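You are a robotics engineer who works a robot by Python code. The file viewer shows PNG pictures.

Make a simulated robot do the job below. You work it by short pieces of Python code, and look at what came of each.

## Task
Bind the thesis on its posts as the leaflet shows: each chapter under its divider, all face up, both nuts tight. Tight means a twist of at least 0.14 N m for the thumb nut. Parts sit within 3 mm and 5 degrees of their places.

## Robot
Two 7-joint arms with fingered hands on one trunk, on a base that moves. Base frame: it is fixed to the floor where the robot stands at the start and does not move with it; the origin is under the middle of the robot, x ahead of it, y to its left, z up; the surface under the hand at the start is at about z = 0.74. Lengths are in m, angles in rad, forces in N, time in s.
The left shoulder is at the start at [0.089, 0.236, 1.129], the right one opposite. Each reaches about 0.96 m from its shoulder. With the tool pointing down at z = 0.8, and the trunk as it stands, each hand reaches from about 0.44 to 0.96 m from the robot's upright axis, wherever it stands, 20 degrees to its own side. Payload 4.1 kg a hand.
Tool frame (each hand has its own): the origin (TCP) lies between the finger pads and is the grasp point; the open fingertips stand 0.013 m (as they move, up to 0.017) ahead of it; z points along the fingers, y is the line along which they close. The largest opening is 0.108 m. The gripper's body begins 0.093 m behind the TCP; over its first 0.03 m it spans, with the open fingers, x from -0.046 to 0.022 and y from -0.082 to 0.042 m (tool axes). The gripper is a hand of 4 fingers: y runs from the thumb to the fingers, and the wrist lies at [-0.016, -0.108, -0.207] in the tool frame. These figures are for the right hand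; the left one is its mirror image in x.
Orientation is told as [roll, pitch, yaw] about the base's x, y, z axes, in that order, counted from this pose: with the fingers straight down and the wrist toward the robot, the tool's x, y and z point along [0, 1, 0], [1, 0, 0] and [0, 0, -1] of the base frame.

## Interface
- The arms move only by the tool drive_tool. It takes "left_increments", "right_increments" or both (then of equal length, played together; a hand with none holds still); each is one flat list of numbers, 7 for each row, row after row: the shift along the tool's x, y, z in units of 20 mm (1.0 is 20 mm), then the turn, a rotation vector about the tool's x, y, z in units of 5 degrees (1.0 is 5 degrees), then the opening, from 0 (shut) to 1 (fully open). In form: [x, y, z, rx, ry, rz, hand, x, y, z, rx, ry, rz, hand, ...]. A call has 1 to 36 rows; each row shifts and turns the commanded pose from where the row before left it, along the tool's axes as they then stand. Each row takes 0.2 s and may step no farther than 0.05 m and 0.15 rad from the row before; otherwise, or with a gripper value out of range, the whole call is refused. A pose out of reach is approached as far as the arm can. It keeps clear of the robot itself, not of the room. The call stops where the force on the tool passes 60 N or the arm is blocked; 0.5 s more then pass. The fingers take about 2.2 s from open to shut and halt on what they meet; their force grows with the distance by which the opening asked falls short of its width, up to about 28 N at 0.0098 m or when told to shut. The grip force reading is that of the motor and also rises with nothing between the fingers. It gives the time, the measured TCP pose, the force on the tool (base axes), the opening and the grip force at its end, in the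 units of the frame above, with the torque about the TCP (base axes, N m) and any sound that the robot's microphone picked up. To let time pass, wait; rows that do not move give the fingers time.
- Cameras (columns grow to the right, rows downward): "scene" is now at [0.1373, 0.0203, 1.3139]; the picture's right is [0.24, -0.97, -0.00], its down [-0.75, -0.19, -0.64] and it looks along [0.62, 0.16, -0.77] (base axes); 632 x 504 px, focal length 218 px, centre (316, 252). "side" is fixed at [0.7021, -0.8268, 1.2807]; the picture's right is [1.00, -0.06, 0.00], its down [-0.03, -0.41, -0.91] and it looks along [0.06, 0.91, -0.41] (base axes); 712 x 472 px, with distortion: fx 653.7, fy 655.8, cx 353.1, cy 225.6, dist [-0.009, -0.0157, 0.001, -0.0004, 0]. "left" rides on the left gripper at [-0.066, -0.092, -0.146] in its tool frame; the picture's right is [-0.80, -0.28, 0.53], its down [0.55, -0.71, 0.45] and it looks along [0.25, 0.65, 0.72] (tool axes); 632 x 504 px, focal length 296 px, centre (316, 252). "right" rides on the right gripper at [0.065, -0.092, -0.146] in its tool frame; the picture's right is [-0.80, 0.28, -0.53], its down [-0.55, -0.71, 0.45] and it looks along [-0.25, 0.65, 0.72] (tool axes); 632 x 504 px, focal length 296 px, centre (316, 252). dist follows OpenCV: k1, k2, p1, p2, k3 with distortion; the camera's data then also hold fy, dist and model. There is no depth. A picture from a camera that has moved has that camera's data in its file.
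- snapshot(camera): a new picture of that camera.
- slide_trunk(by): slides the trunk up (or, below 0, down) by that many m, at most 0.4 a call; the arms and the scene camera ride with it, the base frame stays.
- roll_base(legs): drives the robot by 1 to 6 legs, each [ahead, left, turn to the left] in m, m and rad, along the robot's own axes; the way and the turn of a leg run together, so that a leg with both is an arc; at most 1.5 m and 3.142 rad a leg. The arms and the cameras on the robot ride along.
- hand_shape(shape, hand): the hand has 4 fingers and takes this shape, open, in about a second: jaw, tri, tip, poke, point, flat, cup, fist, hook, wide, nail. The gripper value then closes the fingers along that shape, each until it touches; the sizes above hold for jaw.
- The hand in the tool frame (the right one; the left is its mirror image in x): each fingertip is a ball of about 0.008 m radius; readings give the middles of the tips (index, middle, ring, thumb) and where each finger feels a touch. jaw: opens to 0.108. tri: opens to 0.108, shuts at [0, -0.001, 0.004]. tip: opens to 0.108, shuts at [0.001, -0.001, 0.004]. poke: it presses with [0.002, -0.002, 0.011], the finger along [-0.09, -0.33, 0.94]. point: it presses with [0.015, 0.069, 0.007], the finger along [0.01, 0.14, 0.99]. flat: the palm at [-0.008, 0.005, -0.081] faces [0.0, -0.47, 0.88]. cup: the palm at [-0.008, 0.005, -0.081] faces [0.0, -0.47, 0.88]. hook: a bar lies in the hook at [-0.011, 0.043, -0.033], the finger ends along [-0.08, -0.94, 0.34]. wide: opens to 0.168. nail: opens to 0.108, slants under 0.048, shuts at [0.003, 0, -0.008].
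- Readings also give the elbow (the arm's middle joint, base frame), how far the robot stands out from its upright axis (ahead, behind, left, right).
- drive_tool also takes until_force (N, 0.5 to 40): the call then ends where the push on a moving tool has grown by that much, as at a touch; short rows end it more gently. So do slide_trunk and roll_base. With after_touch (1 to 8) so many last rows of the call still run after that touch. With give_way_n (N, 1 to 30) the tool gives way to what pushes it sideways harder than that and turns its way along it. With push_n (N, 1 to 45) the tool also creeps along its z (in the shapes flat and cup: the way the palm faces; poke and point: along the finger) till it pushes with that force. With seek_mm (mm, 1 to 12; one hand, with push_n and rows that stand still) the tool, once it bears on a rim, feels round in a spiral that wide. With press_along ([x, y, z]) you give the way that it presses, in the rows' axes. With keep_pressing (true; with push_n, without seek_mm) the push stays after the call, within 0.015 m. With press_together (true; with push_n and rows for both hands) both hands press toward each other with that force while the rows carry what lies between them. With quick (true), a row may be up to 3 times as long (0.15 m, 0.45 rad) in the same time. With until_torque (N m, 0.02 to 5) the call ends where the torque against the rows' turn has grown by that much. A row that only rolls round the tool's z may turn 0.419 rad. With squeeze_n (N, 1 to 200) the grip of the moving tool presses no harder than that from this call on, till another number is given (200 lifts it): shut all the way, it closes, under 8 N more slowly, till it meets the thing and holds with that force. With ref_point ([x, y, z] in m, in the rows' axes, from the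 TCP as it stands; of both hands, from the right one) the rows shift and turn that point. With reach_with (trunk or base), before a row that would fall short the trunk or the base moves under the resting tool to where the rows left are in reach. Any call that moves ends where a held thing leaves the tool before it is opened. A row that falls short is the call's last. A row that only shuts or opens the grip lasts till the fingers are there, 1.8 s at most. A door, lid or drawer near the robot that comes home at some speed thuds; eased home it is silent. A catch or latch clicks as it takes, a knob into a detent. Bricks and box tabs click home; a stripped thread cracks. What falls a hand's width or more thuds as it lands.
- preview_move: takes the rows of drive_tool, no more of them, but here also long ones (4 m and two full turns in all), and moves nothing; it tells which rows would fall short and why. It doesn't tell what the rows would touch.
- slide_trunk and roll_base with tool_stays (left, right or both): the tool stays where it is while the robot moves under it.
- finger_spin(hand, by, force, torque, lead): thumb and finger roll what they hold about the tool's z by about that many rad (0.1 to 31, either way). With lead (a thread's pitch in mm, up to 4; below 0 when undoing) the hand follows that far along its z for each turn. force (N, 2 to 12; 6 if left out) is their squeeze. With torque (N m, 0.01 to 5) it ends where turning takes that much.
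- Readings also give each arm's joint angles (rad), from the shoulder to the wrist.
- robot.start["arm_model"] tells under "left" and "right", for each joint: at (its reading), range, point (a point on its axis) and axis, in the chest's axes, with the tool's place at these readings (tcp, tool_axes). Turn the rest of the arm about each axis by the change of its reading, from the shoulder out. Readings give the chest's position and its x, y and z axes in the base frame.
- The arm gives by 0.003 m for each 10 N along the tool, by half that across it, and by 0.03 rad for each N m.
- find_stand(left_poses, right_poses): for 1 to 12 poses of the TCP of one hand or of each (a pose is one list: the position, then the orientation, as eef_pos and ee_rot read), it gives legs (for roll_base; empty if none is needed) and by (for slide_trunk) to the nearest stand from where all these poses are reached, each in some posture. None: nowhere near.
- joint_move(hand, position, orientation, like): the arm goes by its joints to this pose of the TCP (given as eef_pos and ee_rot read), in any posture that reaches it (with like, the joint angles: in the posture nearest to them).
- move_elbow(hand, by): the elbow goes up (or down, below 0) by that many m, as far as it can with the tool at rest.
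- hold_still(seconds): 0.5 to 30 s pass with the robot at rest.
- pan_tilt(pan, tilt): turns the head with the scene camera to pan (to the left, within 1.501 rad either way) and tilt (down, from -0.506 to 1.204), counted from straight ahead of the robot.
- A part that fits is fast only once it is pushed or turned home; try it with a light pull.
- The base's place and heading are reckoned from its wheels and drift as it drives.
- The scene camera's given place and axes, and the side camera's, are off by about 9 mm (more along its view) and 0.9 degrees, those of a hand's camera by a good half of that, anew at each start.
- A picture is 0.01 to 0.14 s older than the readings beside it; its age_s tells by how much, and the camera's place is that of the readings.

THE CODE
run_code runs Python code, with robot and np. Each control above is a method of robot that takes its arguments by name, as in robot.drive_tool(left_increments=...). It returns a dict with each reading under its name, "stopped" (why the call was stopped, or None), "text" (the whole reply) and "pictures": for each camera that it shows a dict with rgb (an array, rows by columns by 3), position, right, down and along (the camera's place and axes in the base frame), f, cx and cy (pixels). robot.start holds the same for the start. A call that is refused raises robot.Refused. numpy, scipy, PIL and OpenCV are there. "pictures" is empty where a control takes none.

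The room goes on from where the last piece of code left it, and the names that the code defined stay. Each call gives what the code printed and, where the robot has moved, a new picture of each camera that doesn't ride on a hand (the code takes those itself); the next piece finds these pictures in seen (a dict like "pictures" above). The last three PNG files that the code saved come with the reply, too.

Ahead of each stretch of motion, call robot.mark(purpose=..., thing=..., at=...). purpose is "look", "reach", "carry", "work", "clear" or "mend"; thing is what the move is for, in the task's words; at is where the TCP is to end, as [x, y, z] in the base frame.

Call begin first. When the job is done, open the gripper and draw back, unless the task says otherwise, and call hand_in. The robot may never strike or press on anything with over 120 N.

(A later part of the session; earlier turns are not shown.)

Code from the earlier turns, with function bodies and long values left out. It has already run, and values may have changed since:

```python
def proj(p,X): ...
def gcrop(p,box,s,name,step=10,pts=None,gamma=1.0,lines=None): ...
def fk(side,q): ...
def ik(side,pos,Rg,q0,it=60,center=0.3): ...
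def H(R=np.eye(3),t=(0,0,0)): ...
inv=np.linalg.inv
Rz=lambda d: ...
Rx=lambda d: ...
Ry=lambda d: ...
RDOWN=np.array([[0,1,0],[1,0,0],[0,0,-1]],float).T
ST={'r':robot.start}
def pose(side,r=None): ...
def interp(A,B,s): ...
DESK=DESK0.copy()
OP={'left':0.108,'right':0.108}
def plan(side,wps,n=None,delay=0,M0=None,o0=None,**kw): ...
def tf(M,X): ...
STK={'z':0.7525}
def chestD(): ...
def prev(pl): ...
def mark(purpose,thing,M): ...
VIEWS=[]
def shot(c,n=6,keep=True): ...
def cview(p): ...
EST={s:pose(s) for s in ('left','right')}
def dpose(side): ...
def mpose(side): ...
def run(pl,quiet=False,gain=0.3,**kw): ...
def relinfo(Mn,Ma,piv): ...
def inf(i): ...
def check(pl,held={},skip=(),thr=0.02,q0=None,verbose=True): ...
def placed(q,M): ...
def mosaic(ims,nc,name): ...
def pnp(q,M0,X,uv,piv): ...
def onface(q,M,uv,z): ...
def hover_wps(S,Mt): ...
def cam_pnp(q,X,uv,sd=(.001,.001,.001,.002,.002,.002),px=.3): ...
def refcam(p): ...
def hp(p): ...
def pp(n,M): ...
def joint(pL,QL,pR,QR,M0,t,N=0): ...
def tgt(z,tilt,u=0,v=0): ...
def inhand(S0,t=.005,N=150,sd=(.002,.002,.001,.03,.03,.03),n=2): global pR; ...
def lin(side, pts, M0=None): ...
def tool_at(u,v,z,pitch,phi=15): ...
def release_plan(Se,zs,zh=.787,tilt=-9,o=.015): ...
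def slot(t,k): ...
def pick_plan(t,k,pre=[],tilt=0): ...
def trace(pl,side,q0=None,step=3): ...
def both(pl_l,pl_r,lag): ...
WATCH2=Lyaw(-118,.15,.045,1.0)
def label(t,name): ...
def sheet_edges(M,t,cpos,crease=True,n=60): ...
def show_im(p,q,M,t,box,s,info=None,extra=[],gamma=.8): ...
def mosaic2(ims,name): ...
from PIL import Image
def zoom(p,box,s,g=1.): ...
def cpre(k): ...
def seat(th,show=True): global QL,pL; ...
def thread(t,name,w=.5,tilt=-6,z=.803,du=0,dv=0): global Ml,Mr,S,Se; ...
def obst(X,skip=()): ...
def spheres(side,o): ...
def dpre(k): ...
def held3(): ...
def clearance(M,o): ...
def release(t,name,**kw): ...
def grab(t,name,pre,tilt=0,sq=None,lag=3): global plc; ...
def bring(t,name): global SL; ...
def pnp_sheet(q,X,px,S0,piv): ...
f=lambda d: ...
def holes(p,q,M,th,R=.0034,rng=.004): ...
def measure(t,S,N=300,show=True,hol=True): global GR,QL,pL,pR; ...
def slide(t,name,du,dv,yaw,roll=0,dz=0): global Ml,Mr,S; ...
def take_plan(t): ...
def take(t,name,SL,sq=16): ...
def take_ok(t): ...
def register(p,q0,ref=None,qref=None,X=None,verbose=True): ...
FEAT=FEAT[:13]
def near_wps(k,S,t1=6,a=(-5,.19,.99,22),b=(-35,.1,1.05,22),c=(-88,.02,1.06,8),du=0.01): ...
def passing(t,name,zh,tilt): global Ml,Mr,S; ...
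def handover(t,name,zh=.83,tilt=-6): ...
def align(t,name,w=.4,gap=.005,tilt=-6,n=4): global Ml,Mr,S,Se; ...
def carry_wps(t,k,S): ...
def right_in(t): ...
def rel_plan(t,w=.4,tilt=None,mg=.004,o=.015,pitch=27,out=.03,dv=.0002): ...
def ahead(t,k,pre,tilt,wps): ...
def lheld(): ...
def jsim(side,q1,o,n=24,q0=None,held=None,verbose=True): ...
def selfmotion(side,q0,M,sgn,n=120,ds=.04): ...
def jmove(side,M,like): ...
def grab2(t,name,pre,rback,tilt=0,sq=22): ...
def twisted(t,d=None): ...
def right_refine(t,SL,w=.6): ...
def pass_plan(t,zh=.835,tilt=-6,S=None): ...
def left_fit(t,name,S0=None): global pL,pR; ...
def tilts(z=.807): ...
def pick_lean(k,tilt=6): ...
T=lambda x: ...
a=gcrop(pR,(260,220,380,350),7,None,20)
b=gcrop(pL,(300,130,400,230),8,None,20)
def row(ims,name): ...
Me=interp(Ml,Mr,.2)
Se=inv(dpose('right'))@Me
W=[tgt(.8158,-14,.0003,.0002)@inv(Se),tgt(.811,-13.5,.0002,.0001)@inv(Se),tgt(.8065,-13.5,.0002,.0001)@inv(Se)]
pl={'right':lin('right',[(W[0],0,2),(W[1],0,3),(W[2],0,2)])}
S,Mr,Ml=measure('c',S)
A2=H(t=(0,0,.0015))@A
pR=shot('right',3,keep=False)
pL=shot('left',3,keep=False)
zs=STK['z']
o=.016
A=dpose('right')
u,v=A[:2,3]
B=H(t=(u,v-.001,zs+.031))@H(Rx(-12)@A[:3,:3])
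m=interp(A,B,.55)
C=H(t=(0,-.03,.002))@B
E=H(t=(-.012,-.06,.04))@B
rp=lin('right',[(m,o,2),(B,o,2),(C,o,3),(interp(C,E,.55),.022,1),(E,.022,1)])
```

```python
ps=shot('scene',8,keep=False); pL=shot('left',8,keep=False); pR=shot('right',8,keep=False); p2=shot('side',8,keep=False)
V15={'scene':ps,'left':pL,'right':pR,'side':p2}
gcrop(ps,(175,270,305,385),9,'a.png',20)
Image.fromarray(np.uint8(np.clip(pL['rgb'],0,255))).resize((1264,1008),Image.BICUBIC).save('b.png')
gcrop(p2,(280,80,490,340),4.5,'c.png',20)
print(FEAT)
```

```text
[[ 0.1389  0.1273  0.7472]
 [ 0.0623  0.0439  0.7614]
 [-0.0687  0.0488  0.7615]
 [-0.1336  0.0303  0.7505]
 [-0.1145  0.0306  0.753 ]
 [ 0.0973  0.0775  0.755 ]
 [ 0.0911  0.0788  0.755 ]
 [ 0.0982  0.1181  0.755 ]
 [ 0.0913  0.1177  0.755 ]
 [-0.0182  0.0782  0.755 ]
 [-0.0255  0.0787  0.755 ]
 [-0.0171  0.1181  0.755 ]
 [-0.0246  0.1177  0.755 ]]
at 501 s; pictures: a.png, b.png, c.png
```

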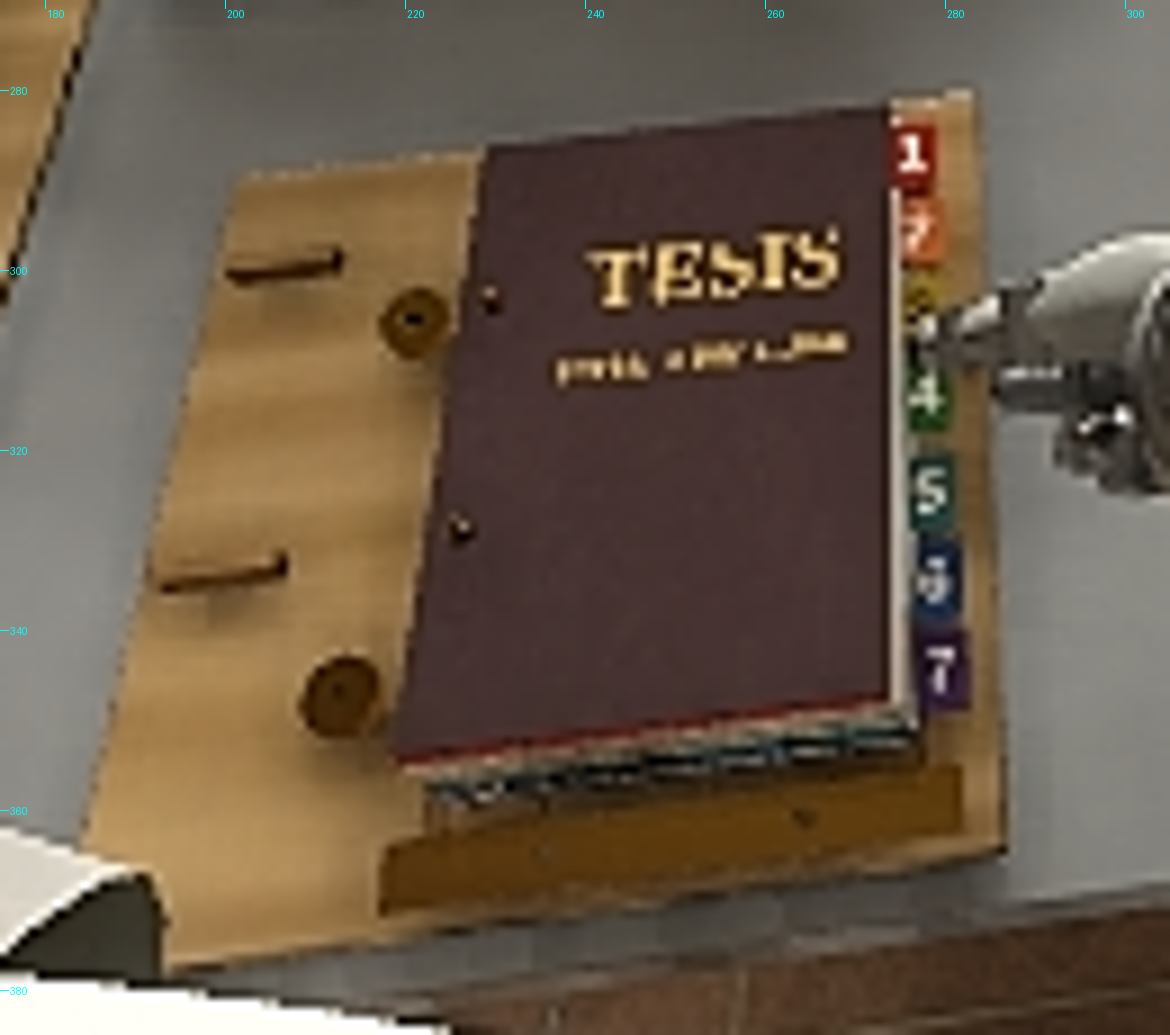

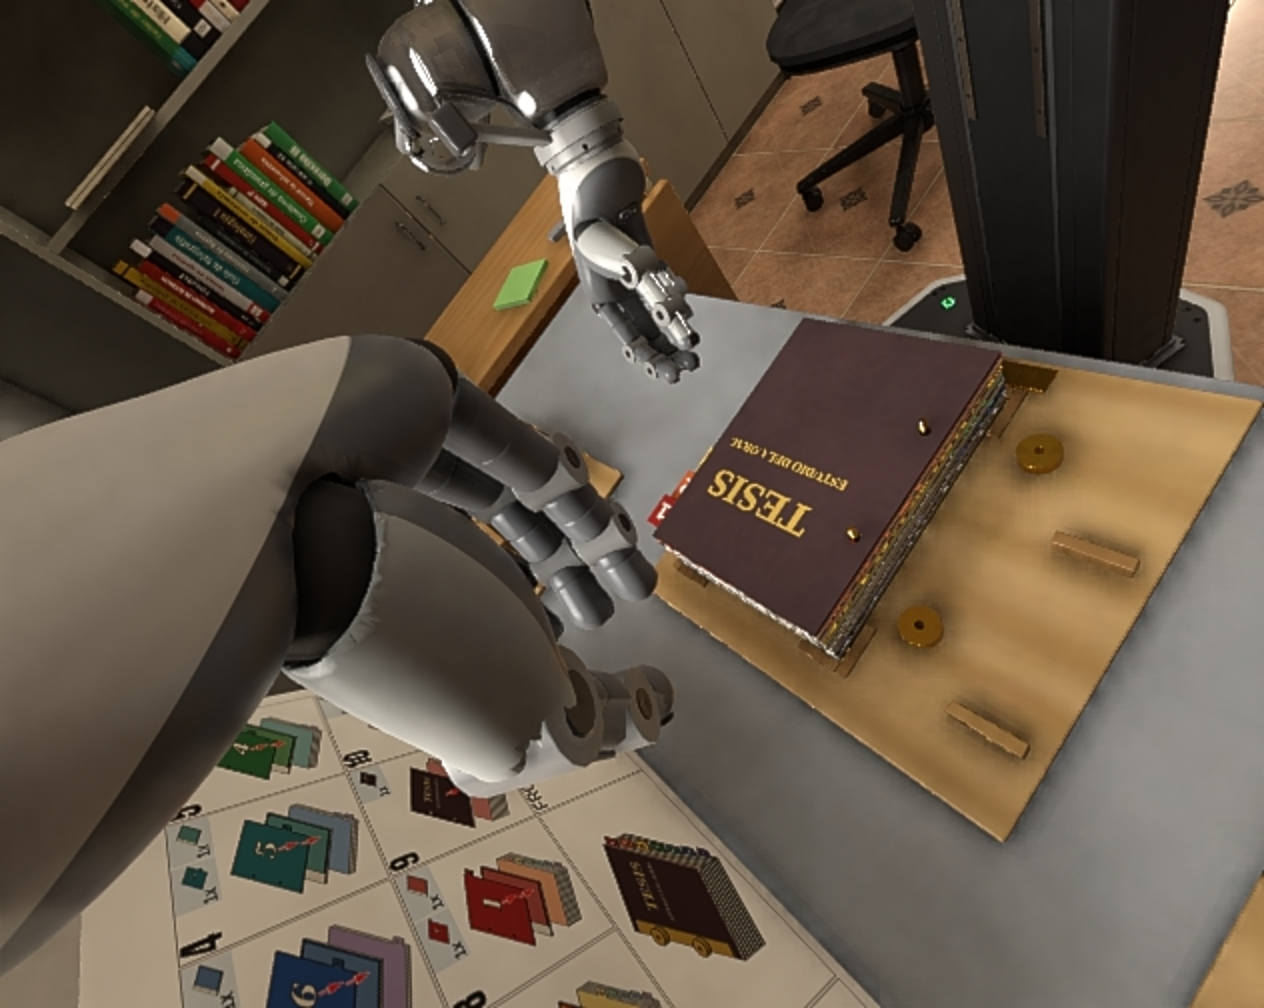

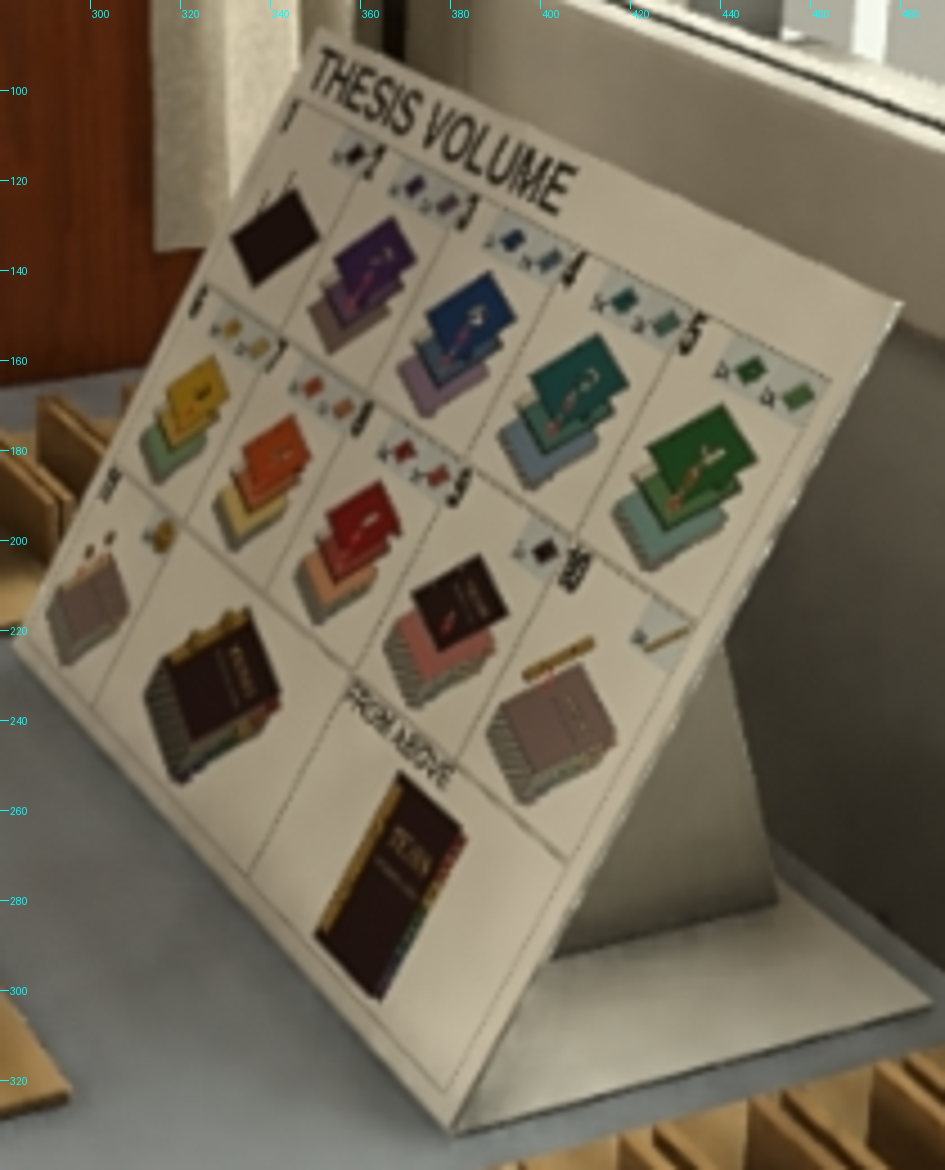

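```python
print(chestD(),DESK, WATCH2, RDOWN)
print({k:np.round(v['range'],2) if isinstance(v,dict) and 'range' in v else None for k,v in (robot.start['arm_model']['left'].items() if isinstance(robot.start['arm_model']['left'],dict) else enumerate(robot.start['arm_model']['left']))})
print(robot.start['arm_model']['left'])
```

```text
[[ 0.9303  0.3668  0.0036 -0.4124]
 [-0.3668  0.9303  0.0006 -0.1956]
 [-0.0031 -0.0019  1.      1.2186]
 [ 0.      0.      0.      1.    ]] [[ 0.9304 -0.3666  0.      0.4839]
 [ 0.3666  0.9304  0.      0.0993]
 [ 0.      0.      1.      0.    ]
 [ 0.      0.      0.      1.    ]] [[ 0.8829 -0.4695  0.      0.15  ]
 [-0.4695 -0.8829  0.      0.045 ]
 [ 0.      0.     -1.      1.    ]
 [ 0.      0.      0.      1.    ]] [[ 0.  1.  0.]
 [ 1.  0.  0.]
 [ 0.  0. -1.]]
{'at': None, 'range': None, 'point': None, 'axis': None, 'slides': None, 'tcp': None, 'tool_axes': None}
{'at': [1.03481, 1.01089, -0.51958, 2.17608, 1.04667, -1.80956, 1.07914], 'range': [[-1.15192, 2.96706], [-0.40143, 2.56563], [-2.56563, 2.56563], [0.03491, 2.51327], [-2.86234, 2.86234], [-2.00713, 2.00713], [-3.00197, 3.00197]], 'point': [[0.0659, 0.166, 0.0005], [0.0845, 0.2365, 0.0107], [0.1594, 0.3212, -0.0094], [0.3569, 0.5022, -0.0421], [0.4101, 0.4213, 0.0107], [0.5054, 0.2599, 0.1503], [0.5388, 0.2598, 0.1066]], 'axis': [[0.0011, -0.9554, -0.2952], [0.5076, -0.2538, 0.8234], [-0.6522, -0.7376, 0.1747], [0.2367, -0.4171, -0.8775], [-0.2211, 0.8563, -0.4667], [-0.7006, -0.4724, -0.5348], [-0.6069, 0.0002, 0.7948]], 'slides': [False, False, False, False, False, False, False], 'tcp': [0.615, 0.2436, -0.056], 'tool_axes': [[-0.0001, 1.0, -0.0003], [1.0, 0.0001, 0.0064], [0.0064, -0.0003, -1.0]]}
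at 501 s; pictures: none, as the robot has not moved
```

```python
def Dn(psi,u,v,z,lean=0,side_=0):
    c,s=np.cos(np.radians(psi)),np.sin(np.radians(psi)); R=np.array([[-s,c,0],[c,s,0],[0,0,-1.]])
    return H(R@Rx(lean)@Ry(side_),(u,v,z))
def follow(side,ch,Ms,q0,n=8):
    q=np.array(q0,float); out=[]; A=ch@H(*fk(side,q)[:2][::-1])
    for M in Ms:
        mm=9;ee=0
        for i in range(1,n+1):
            Mc=inv(ch)@interp(A,M,i/n); q,err,mg,pts=ik(side,Mc[:3,3],Mc[:3,:3],q,it=14 if i<n else 30,center=.1); mm=min(mm,mg); ee=max(ee,err)
        out.append((round(mm,2),round(mg,2),round(ee,3),q.copy(),tf(ch,pts))); A=M
    return out
ch0=chestD(); ql0=ST['r']['left_joint angles']
Ms=[Dn(-30,0,.05,.92),Dn(0,-.124,.021,.76),Dn(0,-.124,.12,.76),Dn(0,-.124,.04,.755),Dn(0,-.124,.06,.86),Dn(-90,0,0,.81),Dn(0,.062,.044,.755),Dn(-20,.04,0,.815),Dn(0,-.069,.049,.755),Dn(-20,-.04,0,.815)]
for ah,lf,tz,tr in [(0,0,0,0),(0,0,.1,0),(0,0,.2,0),(-.1,0,0,0),(-.15,0,0,0),(-.2,0,0,0),(-.25,0,0,0),(-.15,0,.1,0),(-.2,.1,0,0),(-.15,.1,0,0),(-.1,0,.1,0),(-.15,-.05,0,0),(-.2,0,-.08,0)]:
    ch=ch0@H(Rz(tr),(ah,lf,tz)); o=follow('left',ch,Ms,ql0)
    print((ah,lf,tz,tr),[(float(a[1]) if a[2]<.003 else 'X') for a in o],min(a[0] for a in o))
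```

```text
(0, 0, 0, 0) ['X', 'X', 0.15, 0.06, 'X', 'X', 0.2, 0.03, 0.07, 'X'] 0.0
(0, 0, 0.1, 0) [0.12, 0.33, 0.44, 0.37, 0.06, 0.6, 0.49, 0.31, 0.39, 0.22] 0.0
(0, 0, 0.2, 0) [0.29, 0.49, 0.45, 0.6, 0.38, 0.89, 0.85, 0.62, 0.75, 0.55] 0.11
(-0.1, 0, 0, 0) ['X', 'X', 0.13, 0.06, 'X', 'X', 0.35, 0.18, 0.13, 0.02] 0.0
(-0.15, 0, 0, 0) [0.05, 0.09, 0.15, 0.1, 'X', 'X', 0.45, 0.28, 0.19, 0.1] 0.0
(-0.2, 0, 0, 0) [0.15, 0.15, 0.19, 0.17, 'X', 'X', 'X', 'X', 'X', 'X'] 0.0
(-0.25, 0, 0, 0) [0.27, 0.24, 0.25, 0.25, 'X', 0.69, 0.7, 0.53, 0.36, 0.32] 0.0
(-0.15, 0, 0.1, 0) [0.23, 0.4, 0.44, 0.42, 0.1, 0.55, 0.73, 0.52, 0.49, 0.36] 0.1
(-0.2, 0.1, 0, 0) [0.04, 0.16, 0.1, 0.17, 'X', 'X', 0.55, 0.37, 0.27, 0.19] 0.0
(-0.15, 0.1, 0, 0) ['X', 'X', 0.06, 0.12, 'X', 'X', 0.46, 0.26, 0.21, 0.1] 0.0
(-0.1, 0, 0.1, 0) [0.17, 0.36, 0.43, 0.38, 0.06, 0.67, 0.63, 0.43, 0.44, 0.3] 0.06
(-0.15, -0.05, 0, 0) [0.15, 0.12, 0.24, 0.15, 'X', 'X', 0.51, 0.34, 0.24, 0.17] 0.0
(-0.2, 0, -0.08, 0) [0.06, 'X', 'X', 'X', 'X', 'X', 0.4, 0.26, 0.07, 0.04] 0.0
at 501 s; pictures: none, as the robot has not moved
```

```python
QL=register(pL,cview(pL))
g=lambda p:dict(p,rgb=np.clip(255*(p['rgb']/255.)**.7,0,255))
a=gcrop(g(pL),(480,165,550,250),11,None,10); b=gcrop(g(pL),(405,290,480,345),11,None,10)
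row([a,b],'a.png')
print(len(VIEWS))
for i,p in enumerate(VIEWS):
    try:
        q=cview(p); x=proj(q,np.array([[-.124,.025,.752]]))[0]; print(i,p['cam'],q['position'].round(3),x.round(0),round(float(np.linalg.norm(q['position']-[-.124,.025,.752])),3),p.get('stk'))
    except Exception as e: print(i,e)
```

```text
reg 9 [ 1.2 -0.5 -0.2  0.4  1.5 -0.9] 0.17
Traceback (most recent call last):
  File "code183", line 3, in <module>
    a=gcrop(g(pL),(480,165,550,250),11,None,10); b=gcrop(g(pL),(405,290,480,345),11,None,10)
  File "code3", line 28, in gcrop
    im=Image.fromarray(a).crop(box)
       ~~~~~~~~~~~~~~~^^^
TypeError: Cannot handle this data type: (1, 1, 3), <f8
at 501 s; pictures: none, as the robot has not moved
```

```python
g=lambda p,gm=.7:dict(p,rgb=np.uint8(np.clip(255*(p['rgb']/255.)**gm,0,255)))
a=gcrop(g(pL),(480,165,550,250),11,None,10); b=gcrop(g(pL),(405,290,480,345),11,None,10)
row([a,b],'a.png')
print(len(VIEWS))
for i,p in enumerate(VIEWS):
    try:
        q=cview(p); x=proj(q,np.array([[-.124,.025,.752]]))[0]; print(i,p['cam'],q['position'].round(3),x.round(0),round(float(np.linalg.norm(q['position']-[-.124,.025,.752])),3),p.get('stk'))
    except Exception as e: print(i,e)
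```

```text
15
0 scene [-0.367  0.047  1.321] [315. 315.] 0.619 0.7525
1 scene [-0.297 -0.236  1.423] [218. 367.] 0.74 0.7525
2 side [-0.138 -0.948  1.284] [ 96. 299.] 1.109 0.7525
3 side [-0.138 -0.948  1.284] [ 96. 299.] 1.109 0.7525
4 left [0.074 0.053 1.2  ] [914. 690.] 0.49 0.7525
5 left [ 0.144 -0.231  1.3  ] [ 723. 1072.] 0.662 0.7525
6 right [-0.193 -0.246  1.111] [-453.  314.] 0.455 0.7525
7 right [-0.123 -0.53   1.211] [-3173.   581.] 0.721 0.7525
8 left [ 0.407 -0.411  1.218] [144. 648.] 0.83 0.7525
9 left [ 0.227 -0.509  1.059] [ -76. 1876.] 0.709 0.7525
10 side [-0.138 -0.948  1.284] [ 96. 299.] 1.109 0.7525
11 right [ 0.043 -0.176  1.223] [-79. 466.] 0.538 0.7525
12 left [0.17  0.017 1.161] [478. 211.] 0.504 0.7525
13 left [0.096 0.218 1.062] [577. 177.] 0.426 0.7522
14 right [ 0.007 -0.282  0.962] [383. 347.] 0.395 0.7522
at 501 s; pictures: a.png
```

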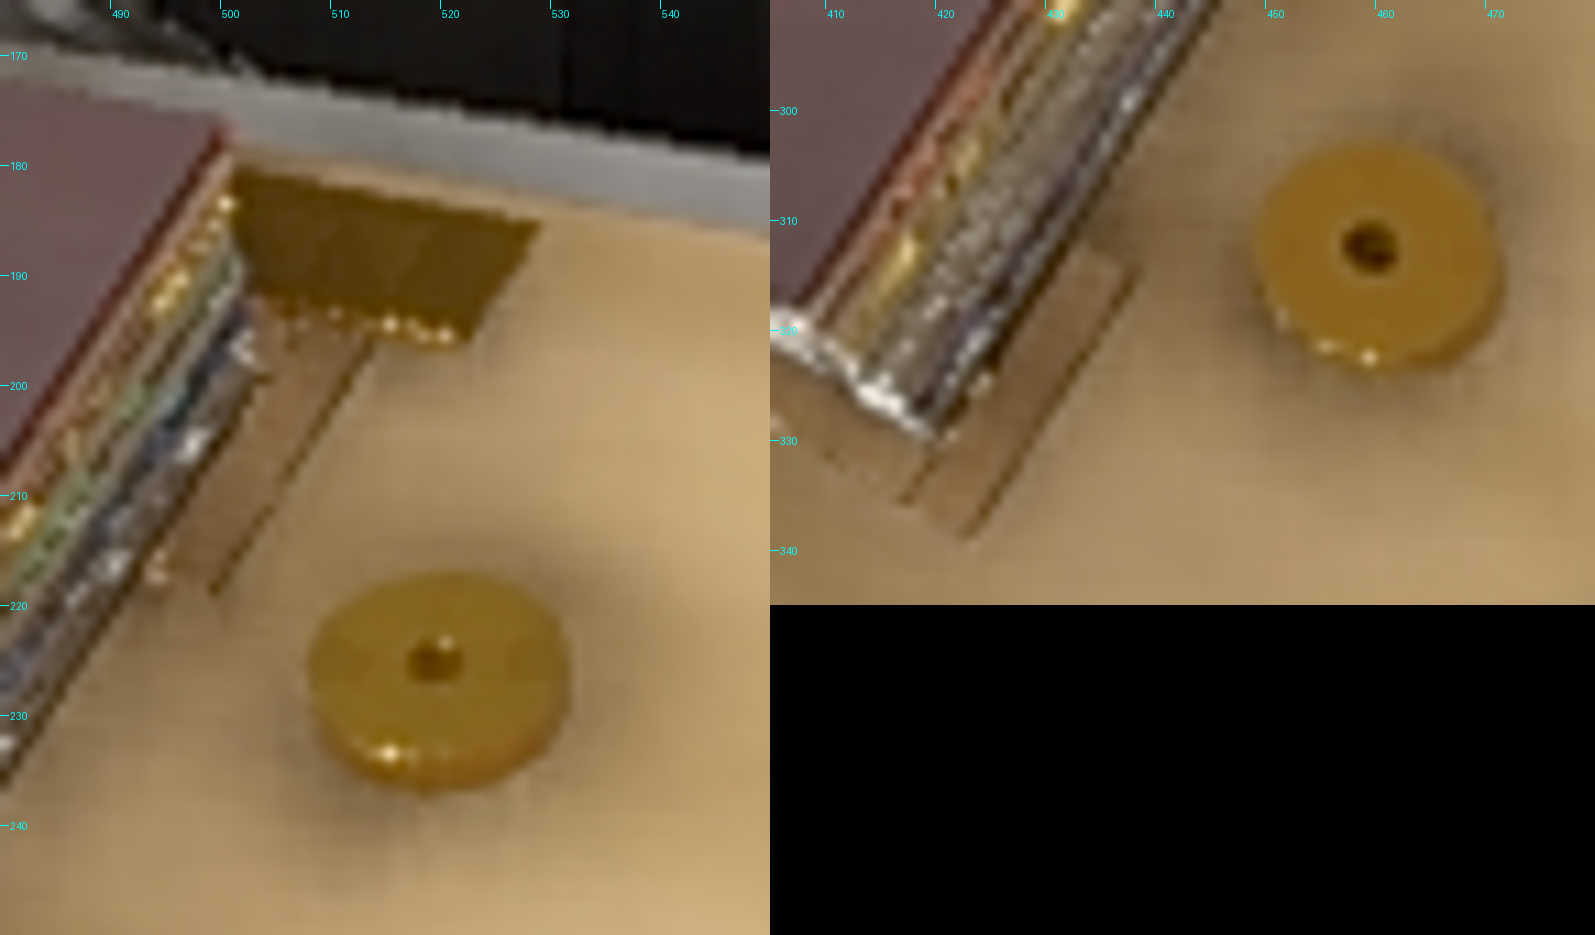

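```python
ims=[]
for i,X,w,s in [(10,(.0623,.0437,.755),18,13),(10,(-.0687,.0486,.755),18,13),(14,(.0623,.0437,.755),18,13)]:
    p=VIEWS[i]; x=proj(cview(p),np.array([X]))[0].astype(int); ims.append(gcrop(g(p),(x[0]-w,x[1]-w,x[0]+w,x[1]+w),s,None,10))
row(ims,'a.png')
ims=[]
for i,X,w,s in [(10,(-.124,-.145,.75),24,10),(10,(-.124,.02,.75),24,10),(13,(-.124,.02,.75),24,10)]:
    p=VIEWS[i]; x=proj(cview(p),np.array([X]))[0].astype(int); ims.append(gcrop(g(p),(x[0]-w,x[1]-w,x[0]+w,x[1]+w),s,None,10))
row(ims,'b.png')
gcrop(g(pR),(380,330,450,490),7,'c.png',10)
```

```text
at 501 s; pictures: a.png, b.png, c.png
```

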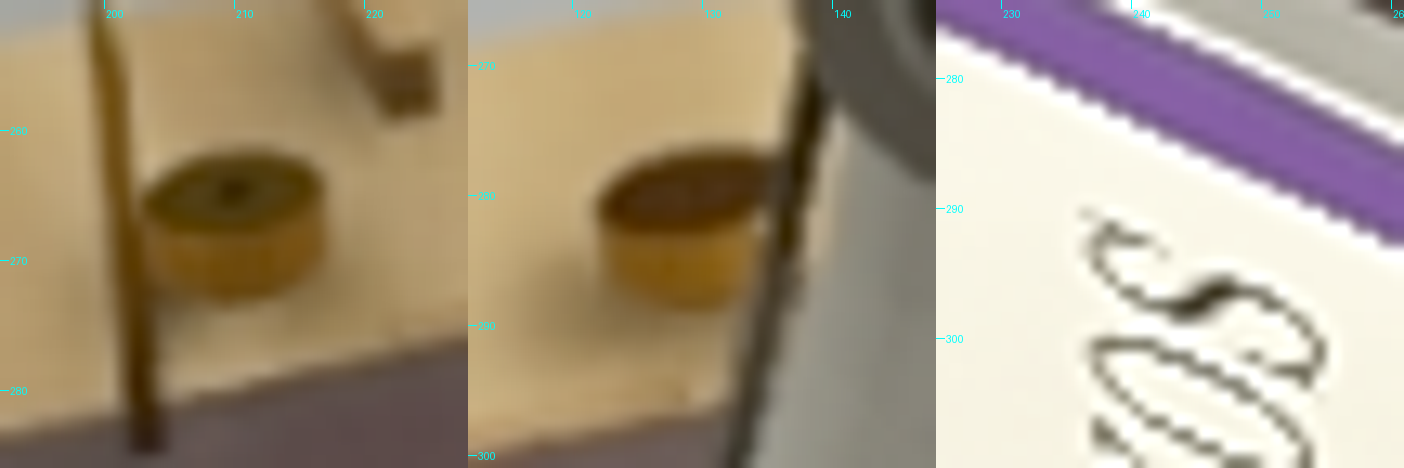

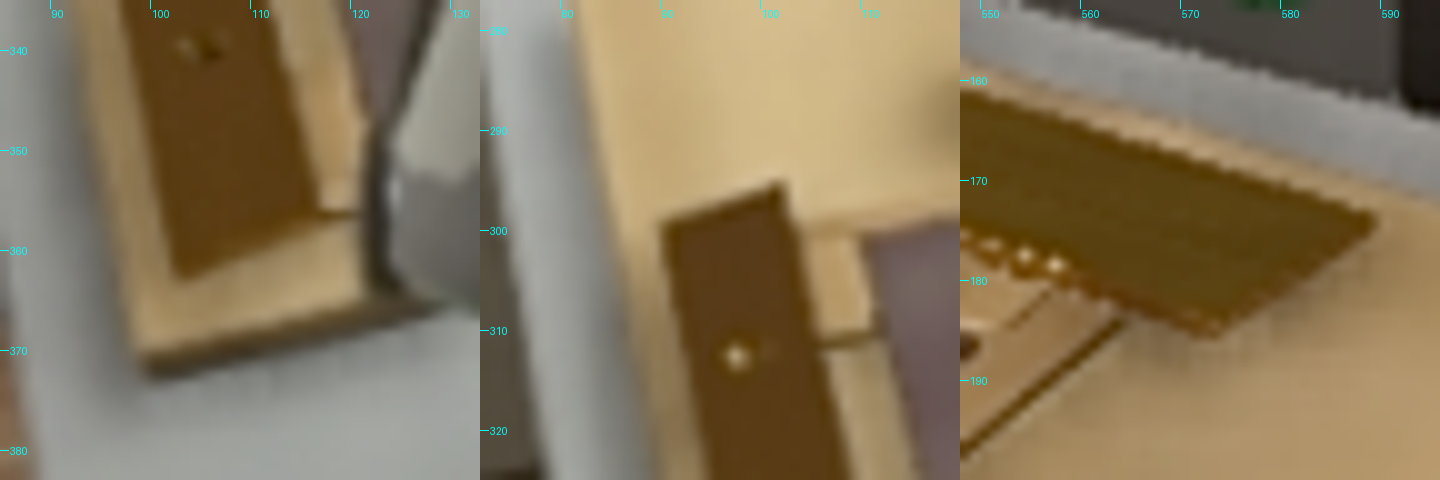

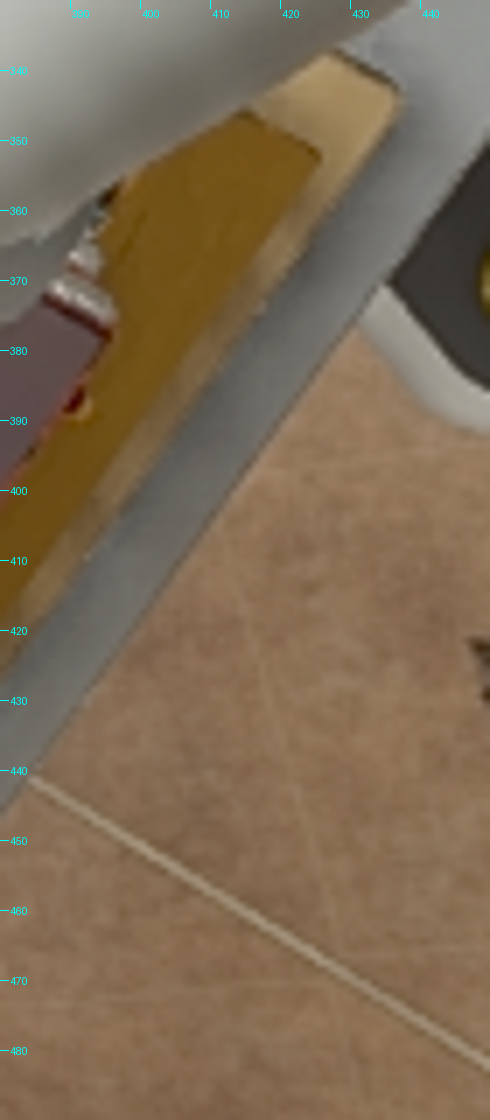

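```python
def rise(side,dz,n=10):
    q=np.array(ST['r'][side+'_joint angles']); M=dpose(side)
    for i in range(1,n+1):
        ch=ch0@H(t=(0,0,dz*i/n)); Mc=inv(ch)@M; q,err,mg,pts=ik(side,Mc[:3,3],Mc[:3,:3],q,it=14,center=.1)
    return q,err,mg,tf(ch,pts)
for s in ('left','right'):
    q,err,mg,pts=rise(s,.2); print(s,q.round(2),err,mg,pts[3].round(2))
qlz=rise('left',.2)[0]
Ms=[Dn(-25,-.04,.05,.92),Dn(0,-.124,.021,.80),Dn(0,-.124,.021,.76),Dn(0,-.124,.12,.76),Dn(0,-.124,.04,.755),Dn(0,-.124,.06,.85),Dn(-90,0,0,.84),Dn(-90,0,0,.81),Dn(0,.062,.044,.755),Dn(-20,.04,0,.815),Dn(-100,.04,0,.815),Dn(0,-.069,.049,.755),Dn(-20,-.04,0,.815),Dn(-100,-.04,0,.815)]
for a in follow('left',ch0@H(t=(0,0,.2)),Ms,qlz): print(a[:3],a[3].round(2),'elbow',a[4][3].round(2))
```

```text
left [ 0.7   1.5  -1.2   1.84  2.19 -0.92 -1.58] 1.6653345369377348e-16 0.6722871159078401 [-0.01  0.29  1.41]
right [ 0.8   0.27 -1.56  1.63 -2.66  0.96 -0.08] 2.237726045655905e-16 0.19956780361731408 [-0.18 -0.58  1.16]
(np.float64(0.21), np.float64(0.21), np.float64(0.0)) [-0.74  0.92 -0.41  2.31 -0.15 -0.71  0.88] elbow [-0.35  0.34  1.24]
(np.float64(0.24), np.float64(0.36), np.float64(0.0)) [-0.8   0.45 -0.5   1.94 -0.73 -0.71  1.31] elbow [-0.47  0.22  1.16]
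(np.float64(0.37), np.float64(0.46), np.float64(0.0)) [-0.69  0.55 -0.62  1.79 -0.83 -0.72  1.58] elbow [-0.42  0.24  1.15]
(np.float64(0.41), np.float64(0.42), np.float64(0.0)) [-0.73  0.78 -0.6   1.71 -0.94 -0.58  1.93] elbow [-0.39  0.3   1.21]
(np.float64(0.44), np.float64(0.57), np.float64(0.0)) [-0.58  0.76 -0.84  1.77 -0.86 -0.83  1.88] elbow [-0.35  0.29  1.17]
(np.float64(0.41), np.float64(0.41), np.float64(0.0)) [-0.61  1.02 -0.92  2.1  -0.77 -1.01  1.9 ] elbow [-0.31  0.34  1.24]
(np.float64(0.44), np.float64(0.79), np.float64(0.0)) [ 0.15  1.29 -1.25  1.73 -0.89  0.24  1.4 ] elbow [-0.09  0.32  1.29]
(np.float64(0.8), np.float64(0.88), np.float64(0.0)) [ 0.11  1.21 -1.21  1.63 -0.88  0.26  1.35] elbow [-0.1   0.31  1.26]
(np.float64(0.83), np.float64(0.85), np.float64(0.0)) [-0.16  0.91 -0.95  1.67 -0.44 -0.8   1.83] elbow [-0.19  0.28  1.17]
(np.float64(0.62), np.float64(0.62), np.float64(0.0)) [-0.1   1.07 -1.07  1.89 -0.43 -0.74  1.65] elbow [-0.16  0.31  1.21]
(np.float64(0.65), np.float64(0.97), np.float64(0.0)) [ 0.31  1.21 -1.36  1.54 -0.73  0.4   1.15] elbow [-0.05  0.29  1.27]
(np.float64(0.58), np.float64(0.58), np.float64(0.0)) [-0.57  0.68 -0.66  1.76 -0.71 -0.72  1.65] elbow [-0.36  0.27  1.15]
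(np.float64(0.54), np.float64(0.54), np.float64(0.0)) [-0.4   0.93 -0.87  1.97 -0.55 -0.75  1.48] elbow [-0.26  0.31  1.19]
(np.float64(0.56), np.float64(0.78), np.float64(0.0)) [ 0.24  1.26 -1.46  1.73 -0.69  0.2   1.07] elbow [-0.07  0.31  1.28]
at 501 s; pictures: none, as the robot has not moved
```

```python
def after(r,moved=('left','right'),show=True):
    ST['r']=r
    for s in moved: EST[s]=pose(s)
    if show:
        for s in ('left','right'): print('  ',s,'at',mpose(s)[:3,3],'F',(np.array(r[s+'_wrist_force'])@DESK[:3,:3]).round(1),'open',r[s+'_opening'],'grip',r[s+'_grasp_force'],'q',np.round(r[s+'_joint angles'],2))
        std=set(robot.start.keys()); print(' t',r['time_s'],'stopped:',r['stopped'],[l for l in r['text'].split('\n') if l.split(':')[0] not in std])
mark('reach','brass strip',Dn(0,-.124,.021,.77))
after(robot.slide_trunk(by=.2,tool_stays='both'))
r=robot.hand_shape(shape='nail',hand='left'); after(r,()); OP['left']=.108
print(r['left_fingertips'],r['left_opening'],r['chest position'],r['trunk travel left (down, up)'])
pL=shot('left',3,keep=False); Image.fromarray(pL['rgb']).resize((1264,1008),Image.BICUBIC).save('a.png')
```

```text
left at [0.1495 0.0455 0.9984] F [ 0.2 -0.4  1.3] open 0.0221 grip 0.1 q [ 0.79  1.52 -1.31  1.84  2.23 -0.88 -1.62]
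   right at [-0.0216 -0.174   0.8533] F [-0.4 -0.1 -0.3] open 0.0232 grip 0.1 q [ 0.62  0.28 -1.38  1.64 -2.71  1.03 -0.3 ]
 t 504.6 stopped: None []
   left at [0.1498 0.0453 0.999 ] F [ 0.2 -0.1 -0.6] open 0.1036 grip 0.0 q [ 0.79  1.52 -1.31  1.84  2.23 -0.88 -1.62]
   right at [-0.0215 -0.1738  0.8537] F [-0.5  0.2  0. ] open 0.0232 grip 0.0 q [ 0.62  0.28 -1.38  1.64 -2.71  1.03 -0.29]
 t 505.6 stopped: None []
[[-0.0015, 0.0613, 0.0028], [0.01, -0.0044, -0.0471], [0.0264, -0.0083, -0.0574], [0.007, -0.0599, 0.0021]] 0.1036 [0.1718, -0.2338, 1.4188] [-0.926, 0.014]
at 506 s; pictures: scene, side, a.png
```

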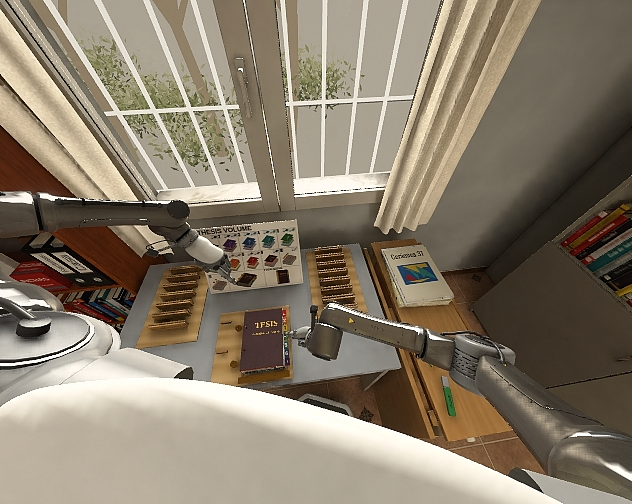

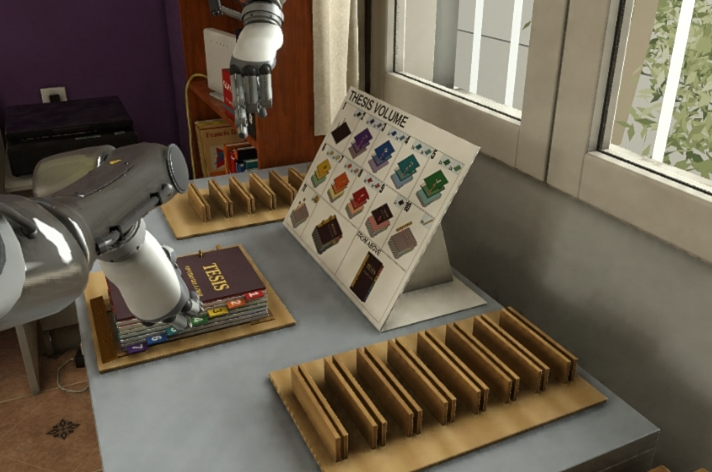

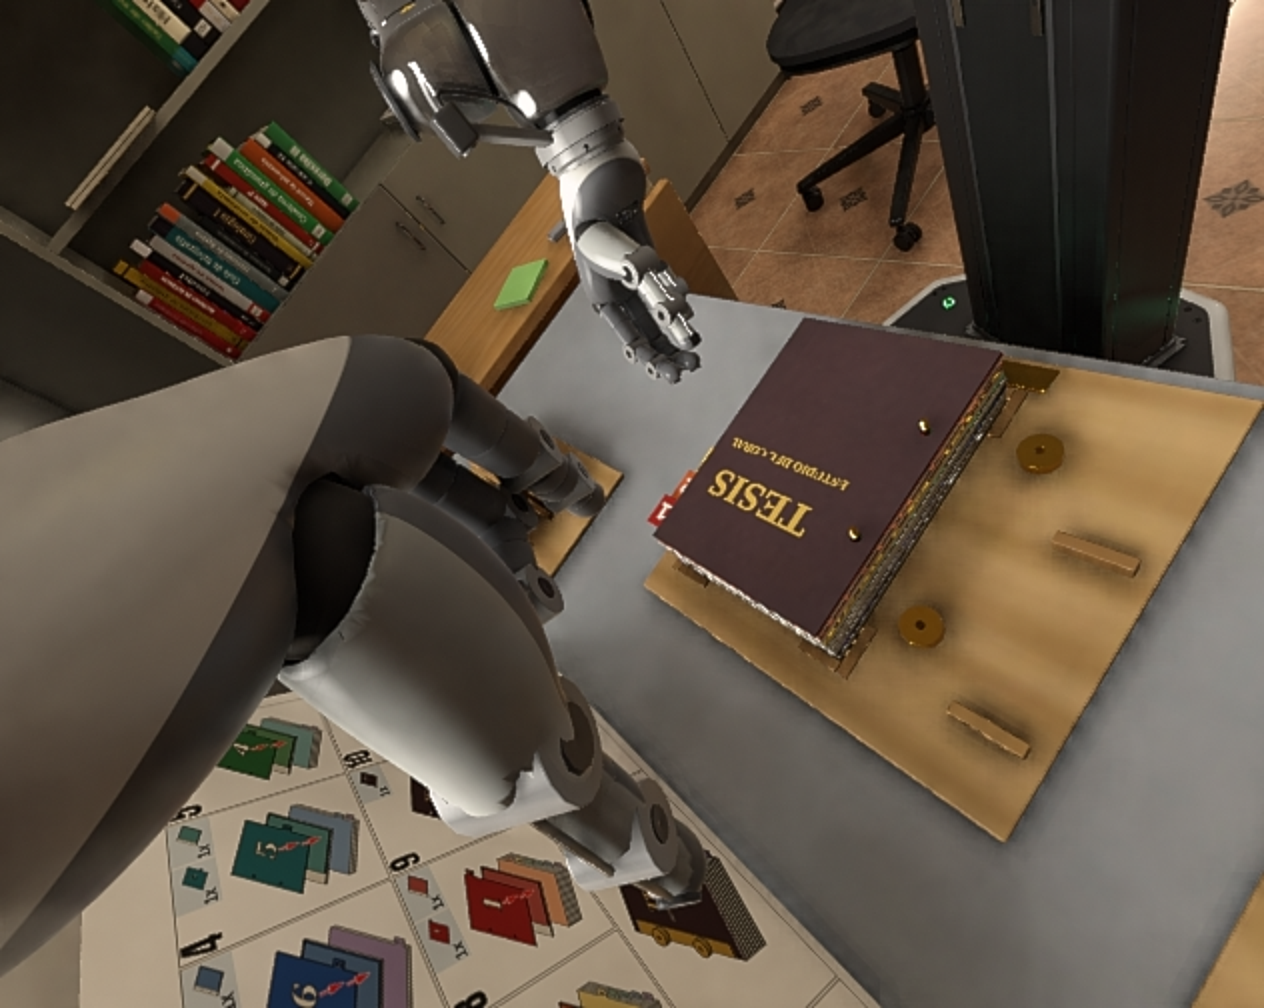

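```python
ch1=chestD(); print(ch1[:3,3])
def tipat(R,P,tip): return H(R,np.array(P)-R@np.array(tip))
TI=np.array([-.002,.0345,.003])
for ln in (10,-10):
    M=Dn(0,0,0,0,0,ln); print(ln,M[:3,2])
```

```text
[-0.4125 -0.1955  1.4188]
10 [ 0.      0.1736 -0.9848]
-10 [ 0.     -0.1736 -0.9848]
at 506 s; pictures: none, as the robot has not moved
```

```python
def simpath(side,pl,q0=None,center=.06,show=3):
    ch=chestD(); q=np.array(ST['r'][side+'_joint angles'] if q0 is None else q0); out=[]
    for i,(M,o) in enumerate(pl):
        Mc=inv(ch)@M; q1,err,mg,pts=ik(side,Mc[:3,3],Mc[:3,:3],q,it=11,center=center); out.append((q1,np.abs(q1-q).max(),mg,err,tf(ch,pts)[3])); q=q1
        if show and (i%show==0 or i==len(pl)-1): print('   ',i,q.round(2),'dq %.2f mg %.2f err %.3f'%out[-1][1:4],out[-1][4].round(2))
    return out
Rp=Dn(0,0,0,0,0,-12)[:3,:3]
HOV=tipat(Rp,(-.124,.022,.785),TI); print(HOV[:3,3])
mid=Dn(-55,-.02,.07,.9,0,-6)
plh={'left':plan('left',[(mid,.07),(H(t=(0,.012,.035))@HOV,.052),(HOV,.052,1.5)])}
print(len(plh['left'])); simpath('left',plh['left'],show=2); prev(plh); check(plh,thr=.04)
```

```text
[-0.1585  0.0246  0.7875]
19
    0 [ 0.78  1.51 -1.31  1.85  2.23 -0.86 -1.59] dq 0.02 mg 0.63 err 0.000 [-0.    0.29  1.42]
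    2 [ 0.69  1.58 -1.36  1.97  2.22 -0.61 -1.43] dq 0.14 mg 0.54 err 0.000 [-0.03  0.31  1.43]
    4 [ 0.63  1.62 -1.47  2.1   2.12 -0.3  -1.2 ] dq 0.16 mg 0.42 err 0.000 [-0.04  0.32  1.43]
    6 [ 1.    1.58 -2.12  2.19  2.06  0.15 -0.99] dq 0.43 mg 0.33 err 0.000 [-0.01  0.3   1.45]
    8 [ 0.93  1.52 -2.18  2.23  2.27  0.44 -1.04] dq 0.14 mg 0.28 err 0.000 [-0.01  0.29  1.43]
    10 [ 0.75  1.45 -2.12  2.27  2.36  0.73 -0.98] dq 0.15 mg 0.24 err 0.000 [-0.01  0.3   1.38]
    12 [ 0.56  1.34 -2.04  2.29  2.41  1.01 -0.89] dq 0.14 mg 0.22 err 0.000 [-0.03  0.29  1.33]
    14 [ 0.38  1.22 -1.94  2.28  2.45  1.25 -0.78] dq 0.12 mg 0.23 err 0.000 [-0.05  0.29  1.27]
    16 [ 0.26  1.09 -1.86  2.2   2.48  1.38 -0.69] dq 0.06 mg 0.31 err 0.000 [-0.08  0.28  1.22]
    18 [ 0.23  1.05 -1.83  2.14  2.49  1.36 -0.69] dq 0.01 mg 0.37 err 0.000 [-0.09  0.27  1.21]
 preview: ['every row is in reach']
 rows 19 near: {'left desk': (32, 18), 'left board': (26, 18), 'left stack': (8, 18)} [('left', 'margin 0.22 err 0.0000')]
at 506 s; pictures: scene, side
```

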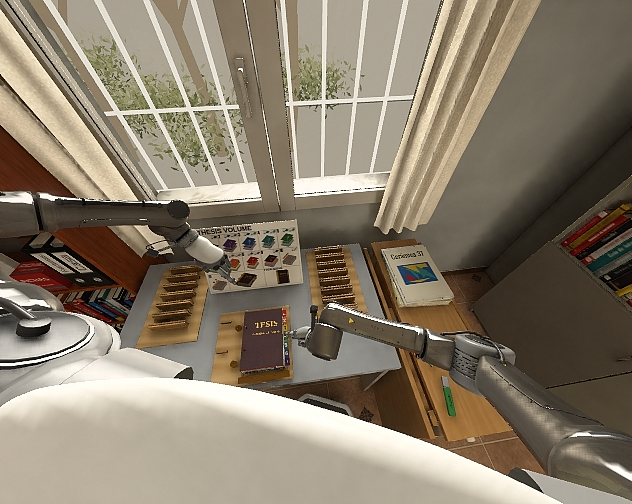

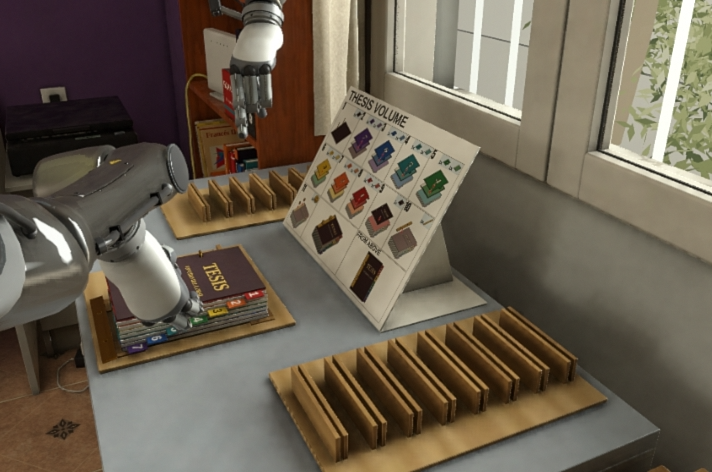

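```python
_sph1=spheres
def spheres(side,o):
    if ST['r'][side+'_shape'] not in ('nail','tip'): return _sph1(side,o)
    y=o/2+.008; k=o/.108; sl=max(0,1-o/.048) if ST['r'][side+'_shape']=='nail' else 0; zt=.003-.011*min(1,sl*1.5)
    ch_=lambda P:[tuple(np.array(a)*(1-f)+np.array(b)*f) for a,b in zip(P,P[1:]) for f in (0,.33,.66)]+[P[-1]]
    s=ch_([(.002,y,zt,.0085),(.005,.018+.042*k+.008*sl,-.0145-.008*sl,.010),(.008,.033+.022*k+.005*sl,-.039-.004*sl,.0115),(.011,.031+.01*k,-.063,.012),(.011,.028,-.088,.014)])
    s+=ch_([(-.01,-.0044,-.047,.009),(-.01,.014,-.036,.01),(-.01,.036,-.05,.0115),(-.01,.028,-.088,.014)])
    s+=ch_([(-.0264,-.0083,-.057,.009),(-.028,.01,-.043,.01),(-.029,.034,-.053,.0115),(-.03,.028,-.088,.014)])
    s+=ch_([(-.003,-y,zt,.009),(-.003,-.02-.04*k-.006*sl,-.02-.008*sl,.011),(-.005,-.035-.022*k,-.045,.014),(-.008,-.045-.008*k,-.075,.018)])
    s+=[(-.012,-.01,-.105,.036),(-.012,-.05,-.11,.032),(-.014,-.045,-.135,.04),(-.016,-.075,-.163,.045),(-.016,-.108,-.207,.055),(.068,-.097,-.152,.027)]
    s=np.array(s)
    if side=='left': s[:,0]*=-1
    return s
def clr(side,M,o,keys=('stack',)):
    sp=spheres(side,o); X=tf(M,sp[:,:3]); ob=obst(X); out={}
    for k in keys: d=ob[k]-sp[:,3]; i=np.argmin(d); out[k]=(round(d[i]*1000,1),sp[i,:3].round(3).tolist())
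    return out
for ln in (0,-12,-18,-24):
    R_=Dn(0,0,0,0,0,ln)[:3,:3]; print(ln,clr('left',tipat(R_,(-.124,.022,.76),TI),.052),clr('left',tipat(R_,(-.124,.022,.785),TI),.052))
for vc in (.035,.042,.05): print(vc,clr('left',Dn(0,-.124,vc,.75),.03))
print(clr('left',Dn(0,.0623,.0437,.753),.036),clr('left',Dn(-20,.0623,.0437,.753),.036),clr('left',Dn(-20,-.0687,.0486,.753),.036))
qe=simpath('left',plh['left'],show=0)[-1][0]
Ms=[tipat(Rp,(-.124,.022,.76),TI),tipat(Rp,(-.124,.124,.76),TI),Dn(0,-.124,.04,.755),Dn(0,-.124,.06,.85),Dn(-90,0,0,.84),Dn(-90,0,0,.81),Dn(0,.062,.044,.755),Dn(-20,.04,0,.815),Dn(-100,.04,0,.815),Dn(0,-.069,.049,.755),Dn(-20,-.04,0,.815),Dn(-100,-.04,0,.815)]
for a in follow('left',ch1,Ms,qe): print(np.array(a[:3]),a[3].round(2),'elbow',a[4][3].round(2))
```

```text
0 {'stack': (np.float64(-0.8), [-0.008, 0.044, -0.039])} {'stack': (np.float64(6.3), [-0.006, 0.04, -0.023])}
-12 {'stack': (np.float64(4.7), [-0.008, 0.044, -0.039])} {'stack': (np.float64(8.7), [-0.005, 0.038, -0.014])}
-18 {'stack': (np.float64(8.4), [-0.008, 0.044, -0.039])} {'stack': (np.float64(9.8), [-0.005, 0.038, -0.014])}
-24 {'stack': (np.float64(11.0), [-0.005, 0.038, -0.014])} {'stack': (np.float64(11.0), [-0.005, 0.038, -0.014])}
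0.035 {'stack': (np.float64(1.5), [-0.01, 0.036, -0.055])}
0.042 {'stack': (np.float64(8.4), [-0.01, 0.036, -0.055])}
0.05 {'stack': (np.float64(16.3), [-0.01, 0.036, -0.055])}
{'stack': (np.float64(10.6), [-0.01, 0.037, -0.055])} {'stack': (np.float64(-1.8), [-0.009, 0.039, -0.048])} {'stack': (np.float64(3.1), [-0.009, 0.039, -0.048])}
[0.38 0.41 0.  ] [ 0.06  1.04 -1.61  2.06  2.46  1.22 -0.78] elbow [-0.13  0.29  1.2 ]
[0.43 0.53 0.  ] [-0.07  1.2  -1.54  1.98  2.28  1.05 -0.6 ] elbow [-0.16  0.33  1.25]
[0.21 0.21 0.  ] [-0.    1.03 -1.38  2.04  2.65  1.25 -1.1 ] elbow [-0.14  0.29  1.19]
[0.16 0.16 0.  ] [-0.06  1.23 -1.3   2.34  2.7   1.32 -1.17] elbow [-0.14  0.33  1.26]
[0.18 0.43 0.  ] [ 0.91  1.27 -2.04  2.02  2.43  0.15 -1.56] elbow [0.04 0.24 1.36]
[0.46 0.55 0.  ] [ 0.84  1.21 -2.02  1.95  2.28  0.17 -1.44] elbow [0.04 0.23 1.34]
[0.    0.    0.047] [ 0.55  1.07 -1.69  1.8   2.86  1.01 -0.93] elbow [0.   0.23 1.25]
[0.    0.    0.042] [ 0.84  1.1  -2.02  2.03  2.86  1.03 -0.97] elbow [0.05 0.2  1.31]
[0.07 0.63 0.  ] [ 0.67  1.26 -1.71  1.88  1.86 -0.15 -1.2 ] elbow [0.01 0.26 1.32]
[0.09 0.09 0.  ] [ 0.27  1.06 -1.61  1.99  2.77  1.23 -0.95] elbow [-0.07  0.27  1.21]
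[0.06 0.06 0.  ] [ 0.46  1.16 -1.68  2.16  2.8   1.11 -1.2 ] elbow [-0.02  0.26  1.26]
[0.12 0.47 0.  ] [ 0.88  1.2  -2.1   2.01  2.3   0.15 -1.59] elbow [0.05 0.22 1.34]
at 506 s; pictures: none, as the robot has not moved
```

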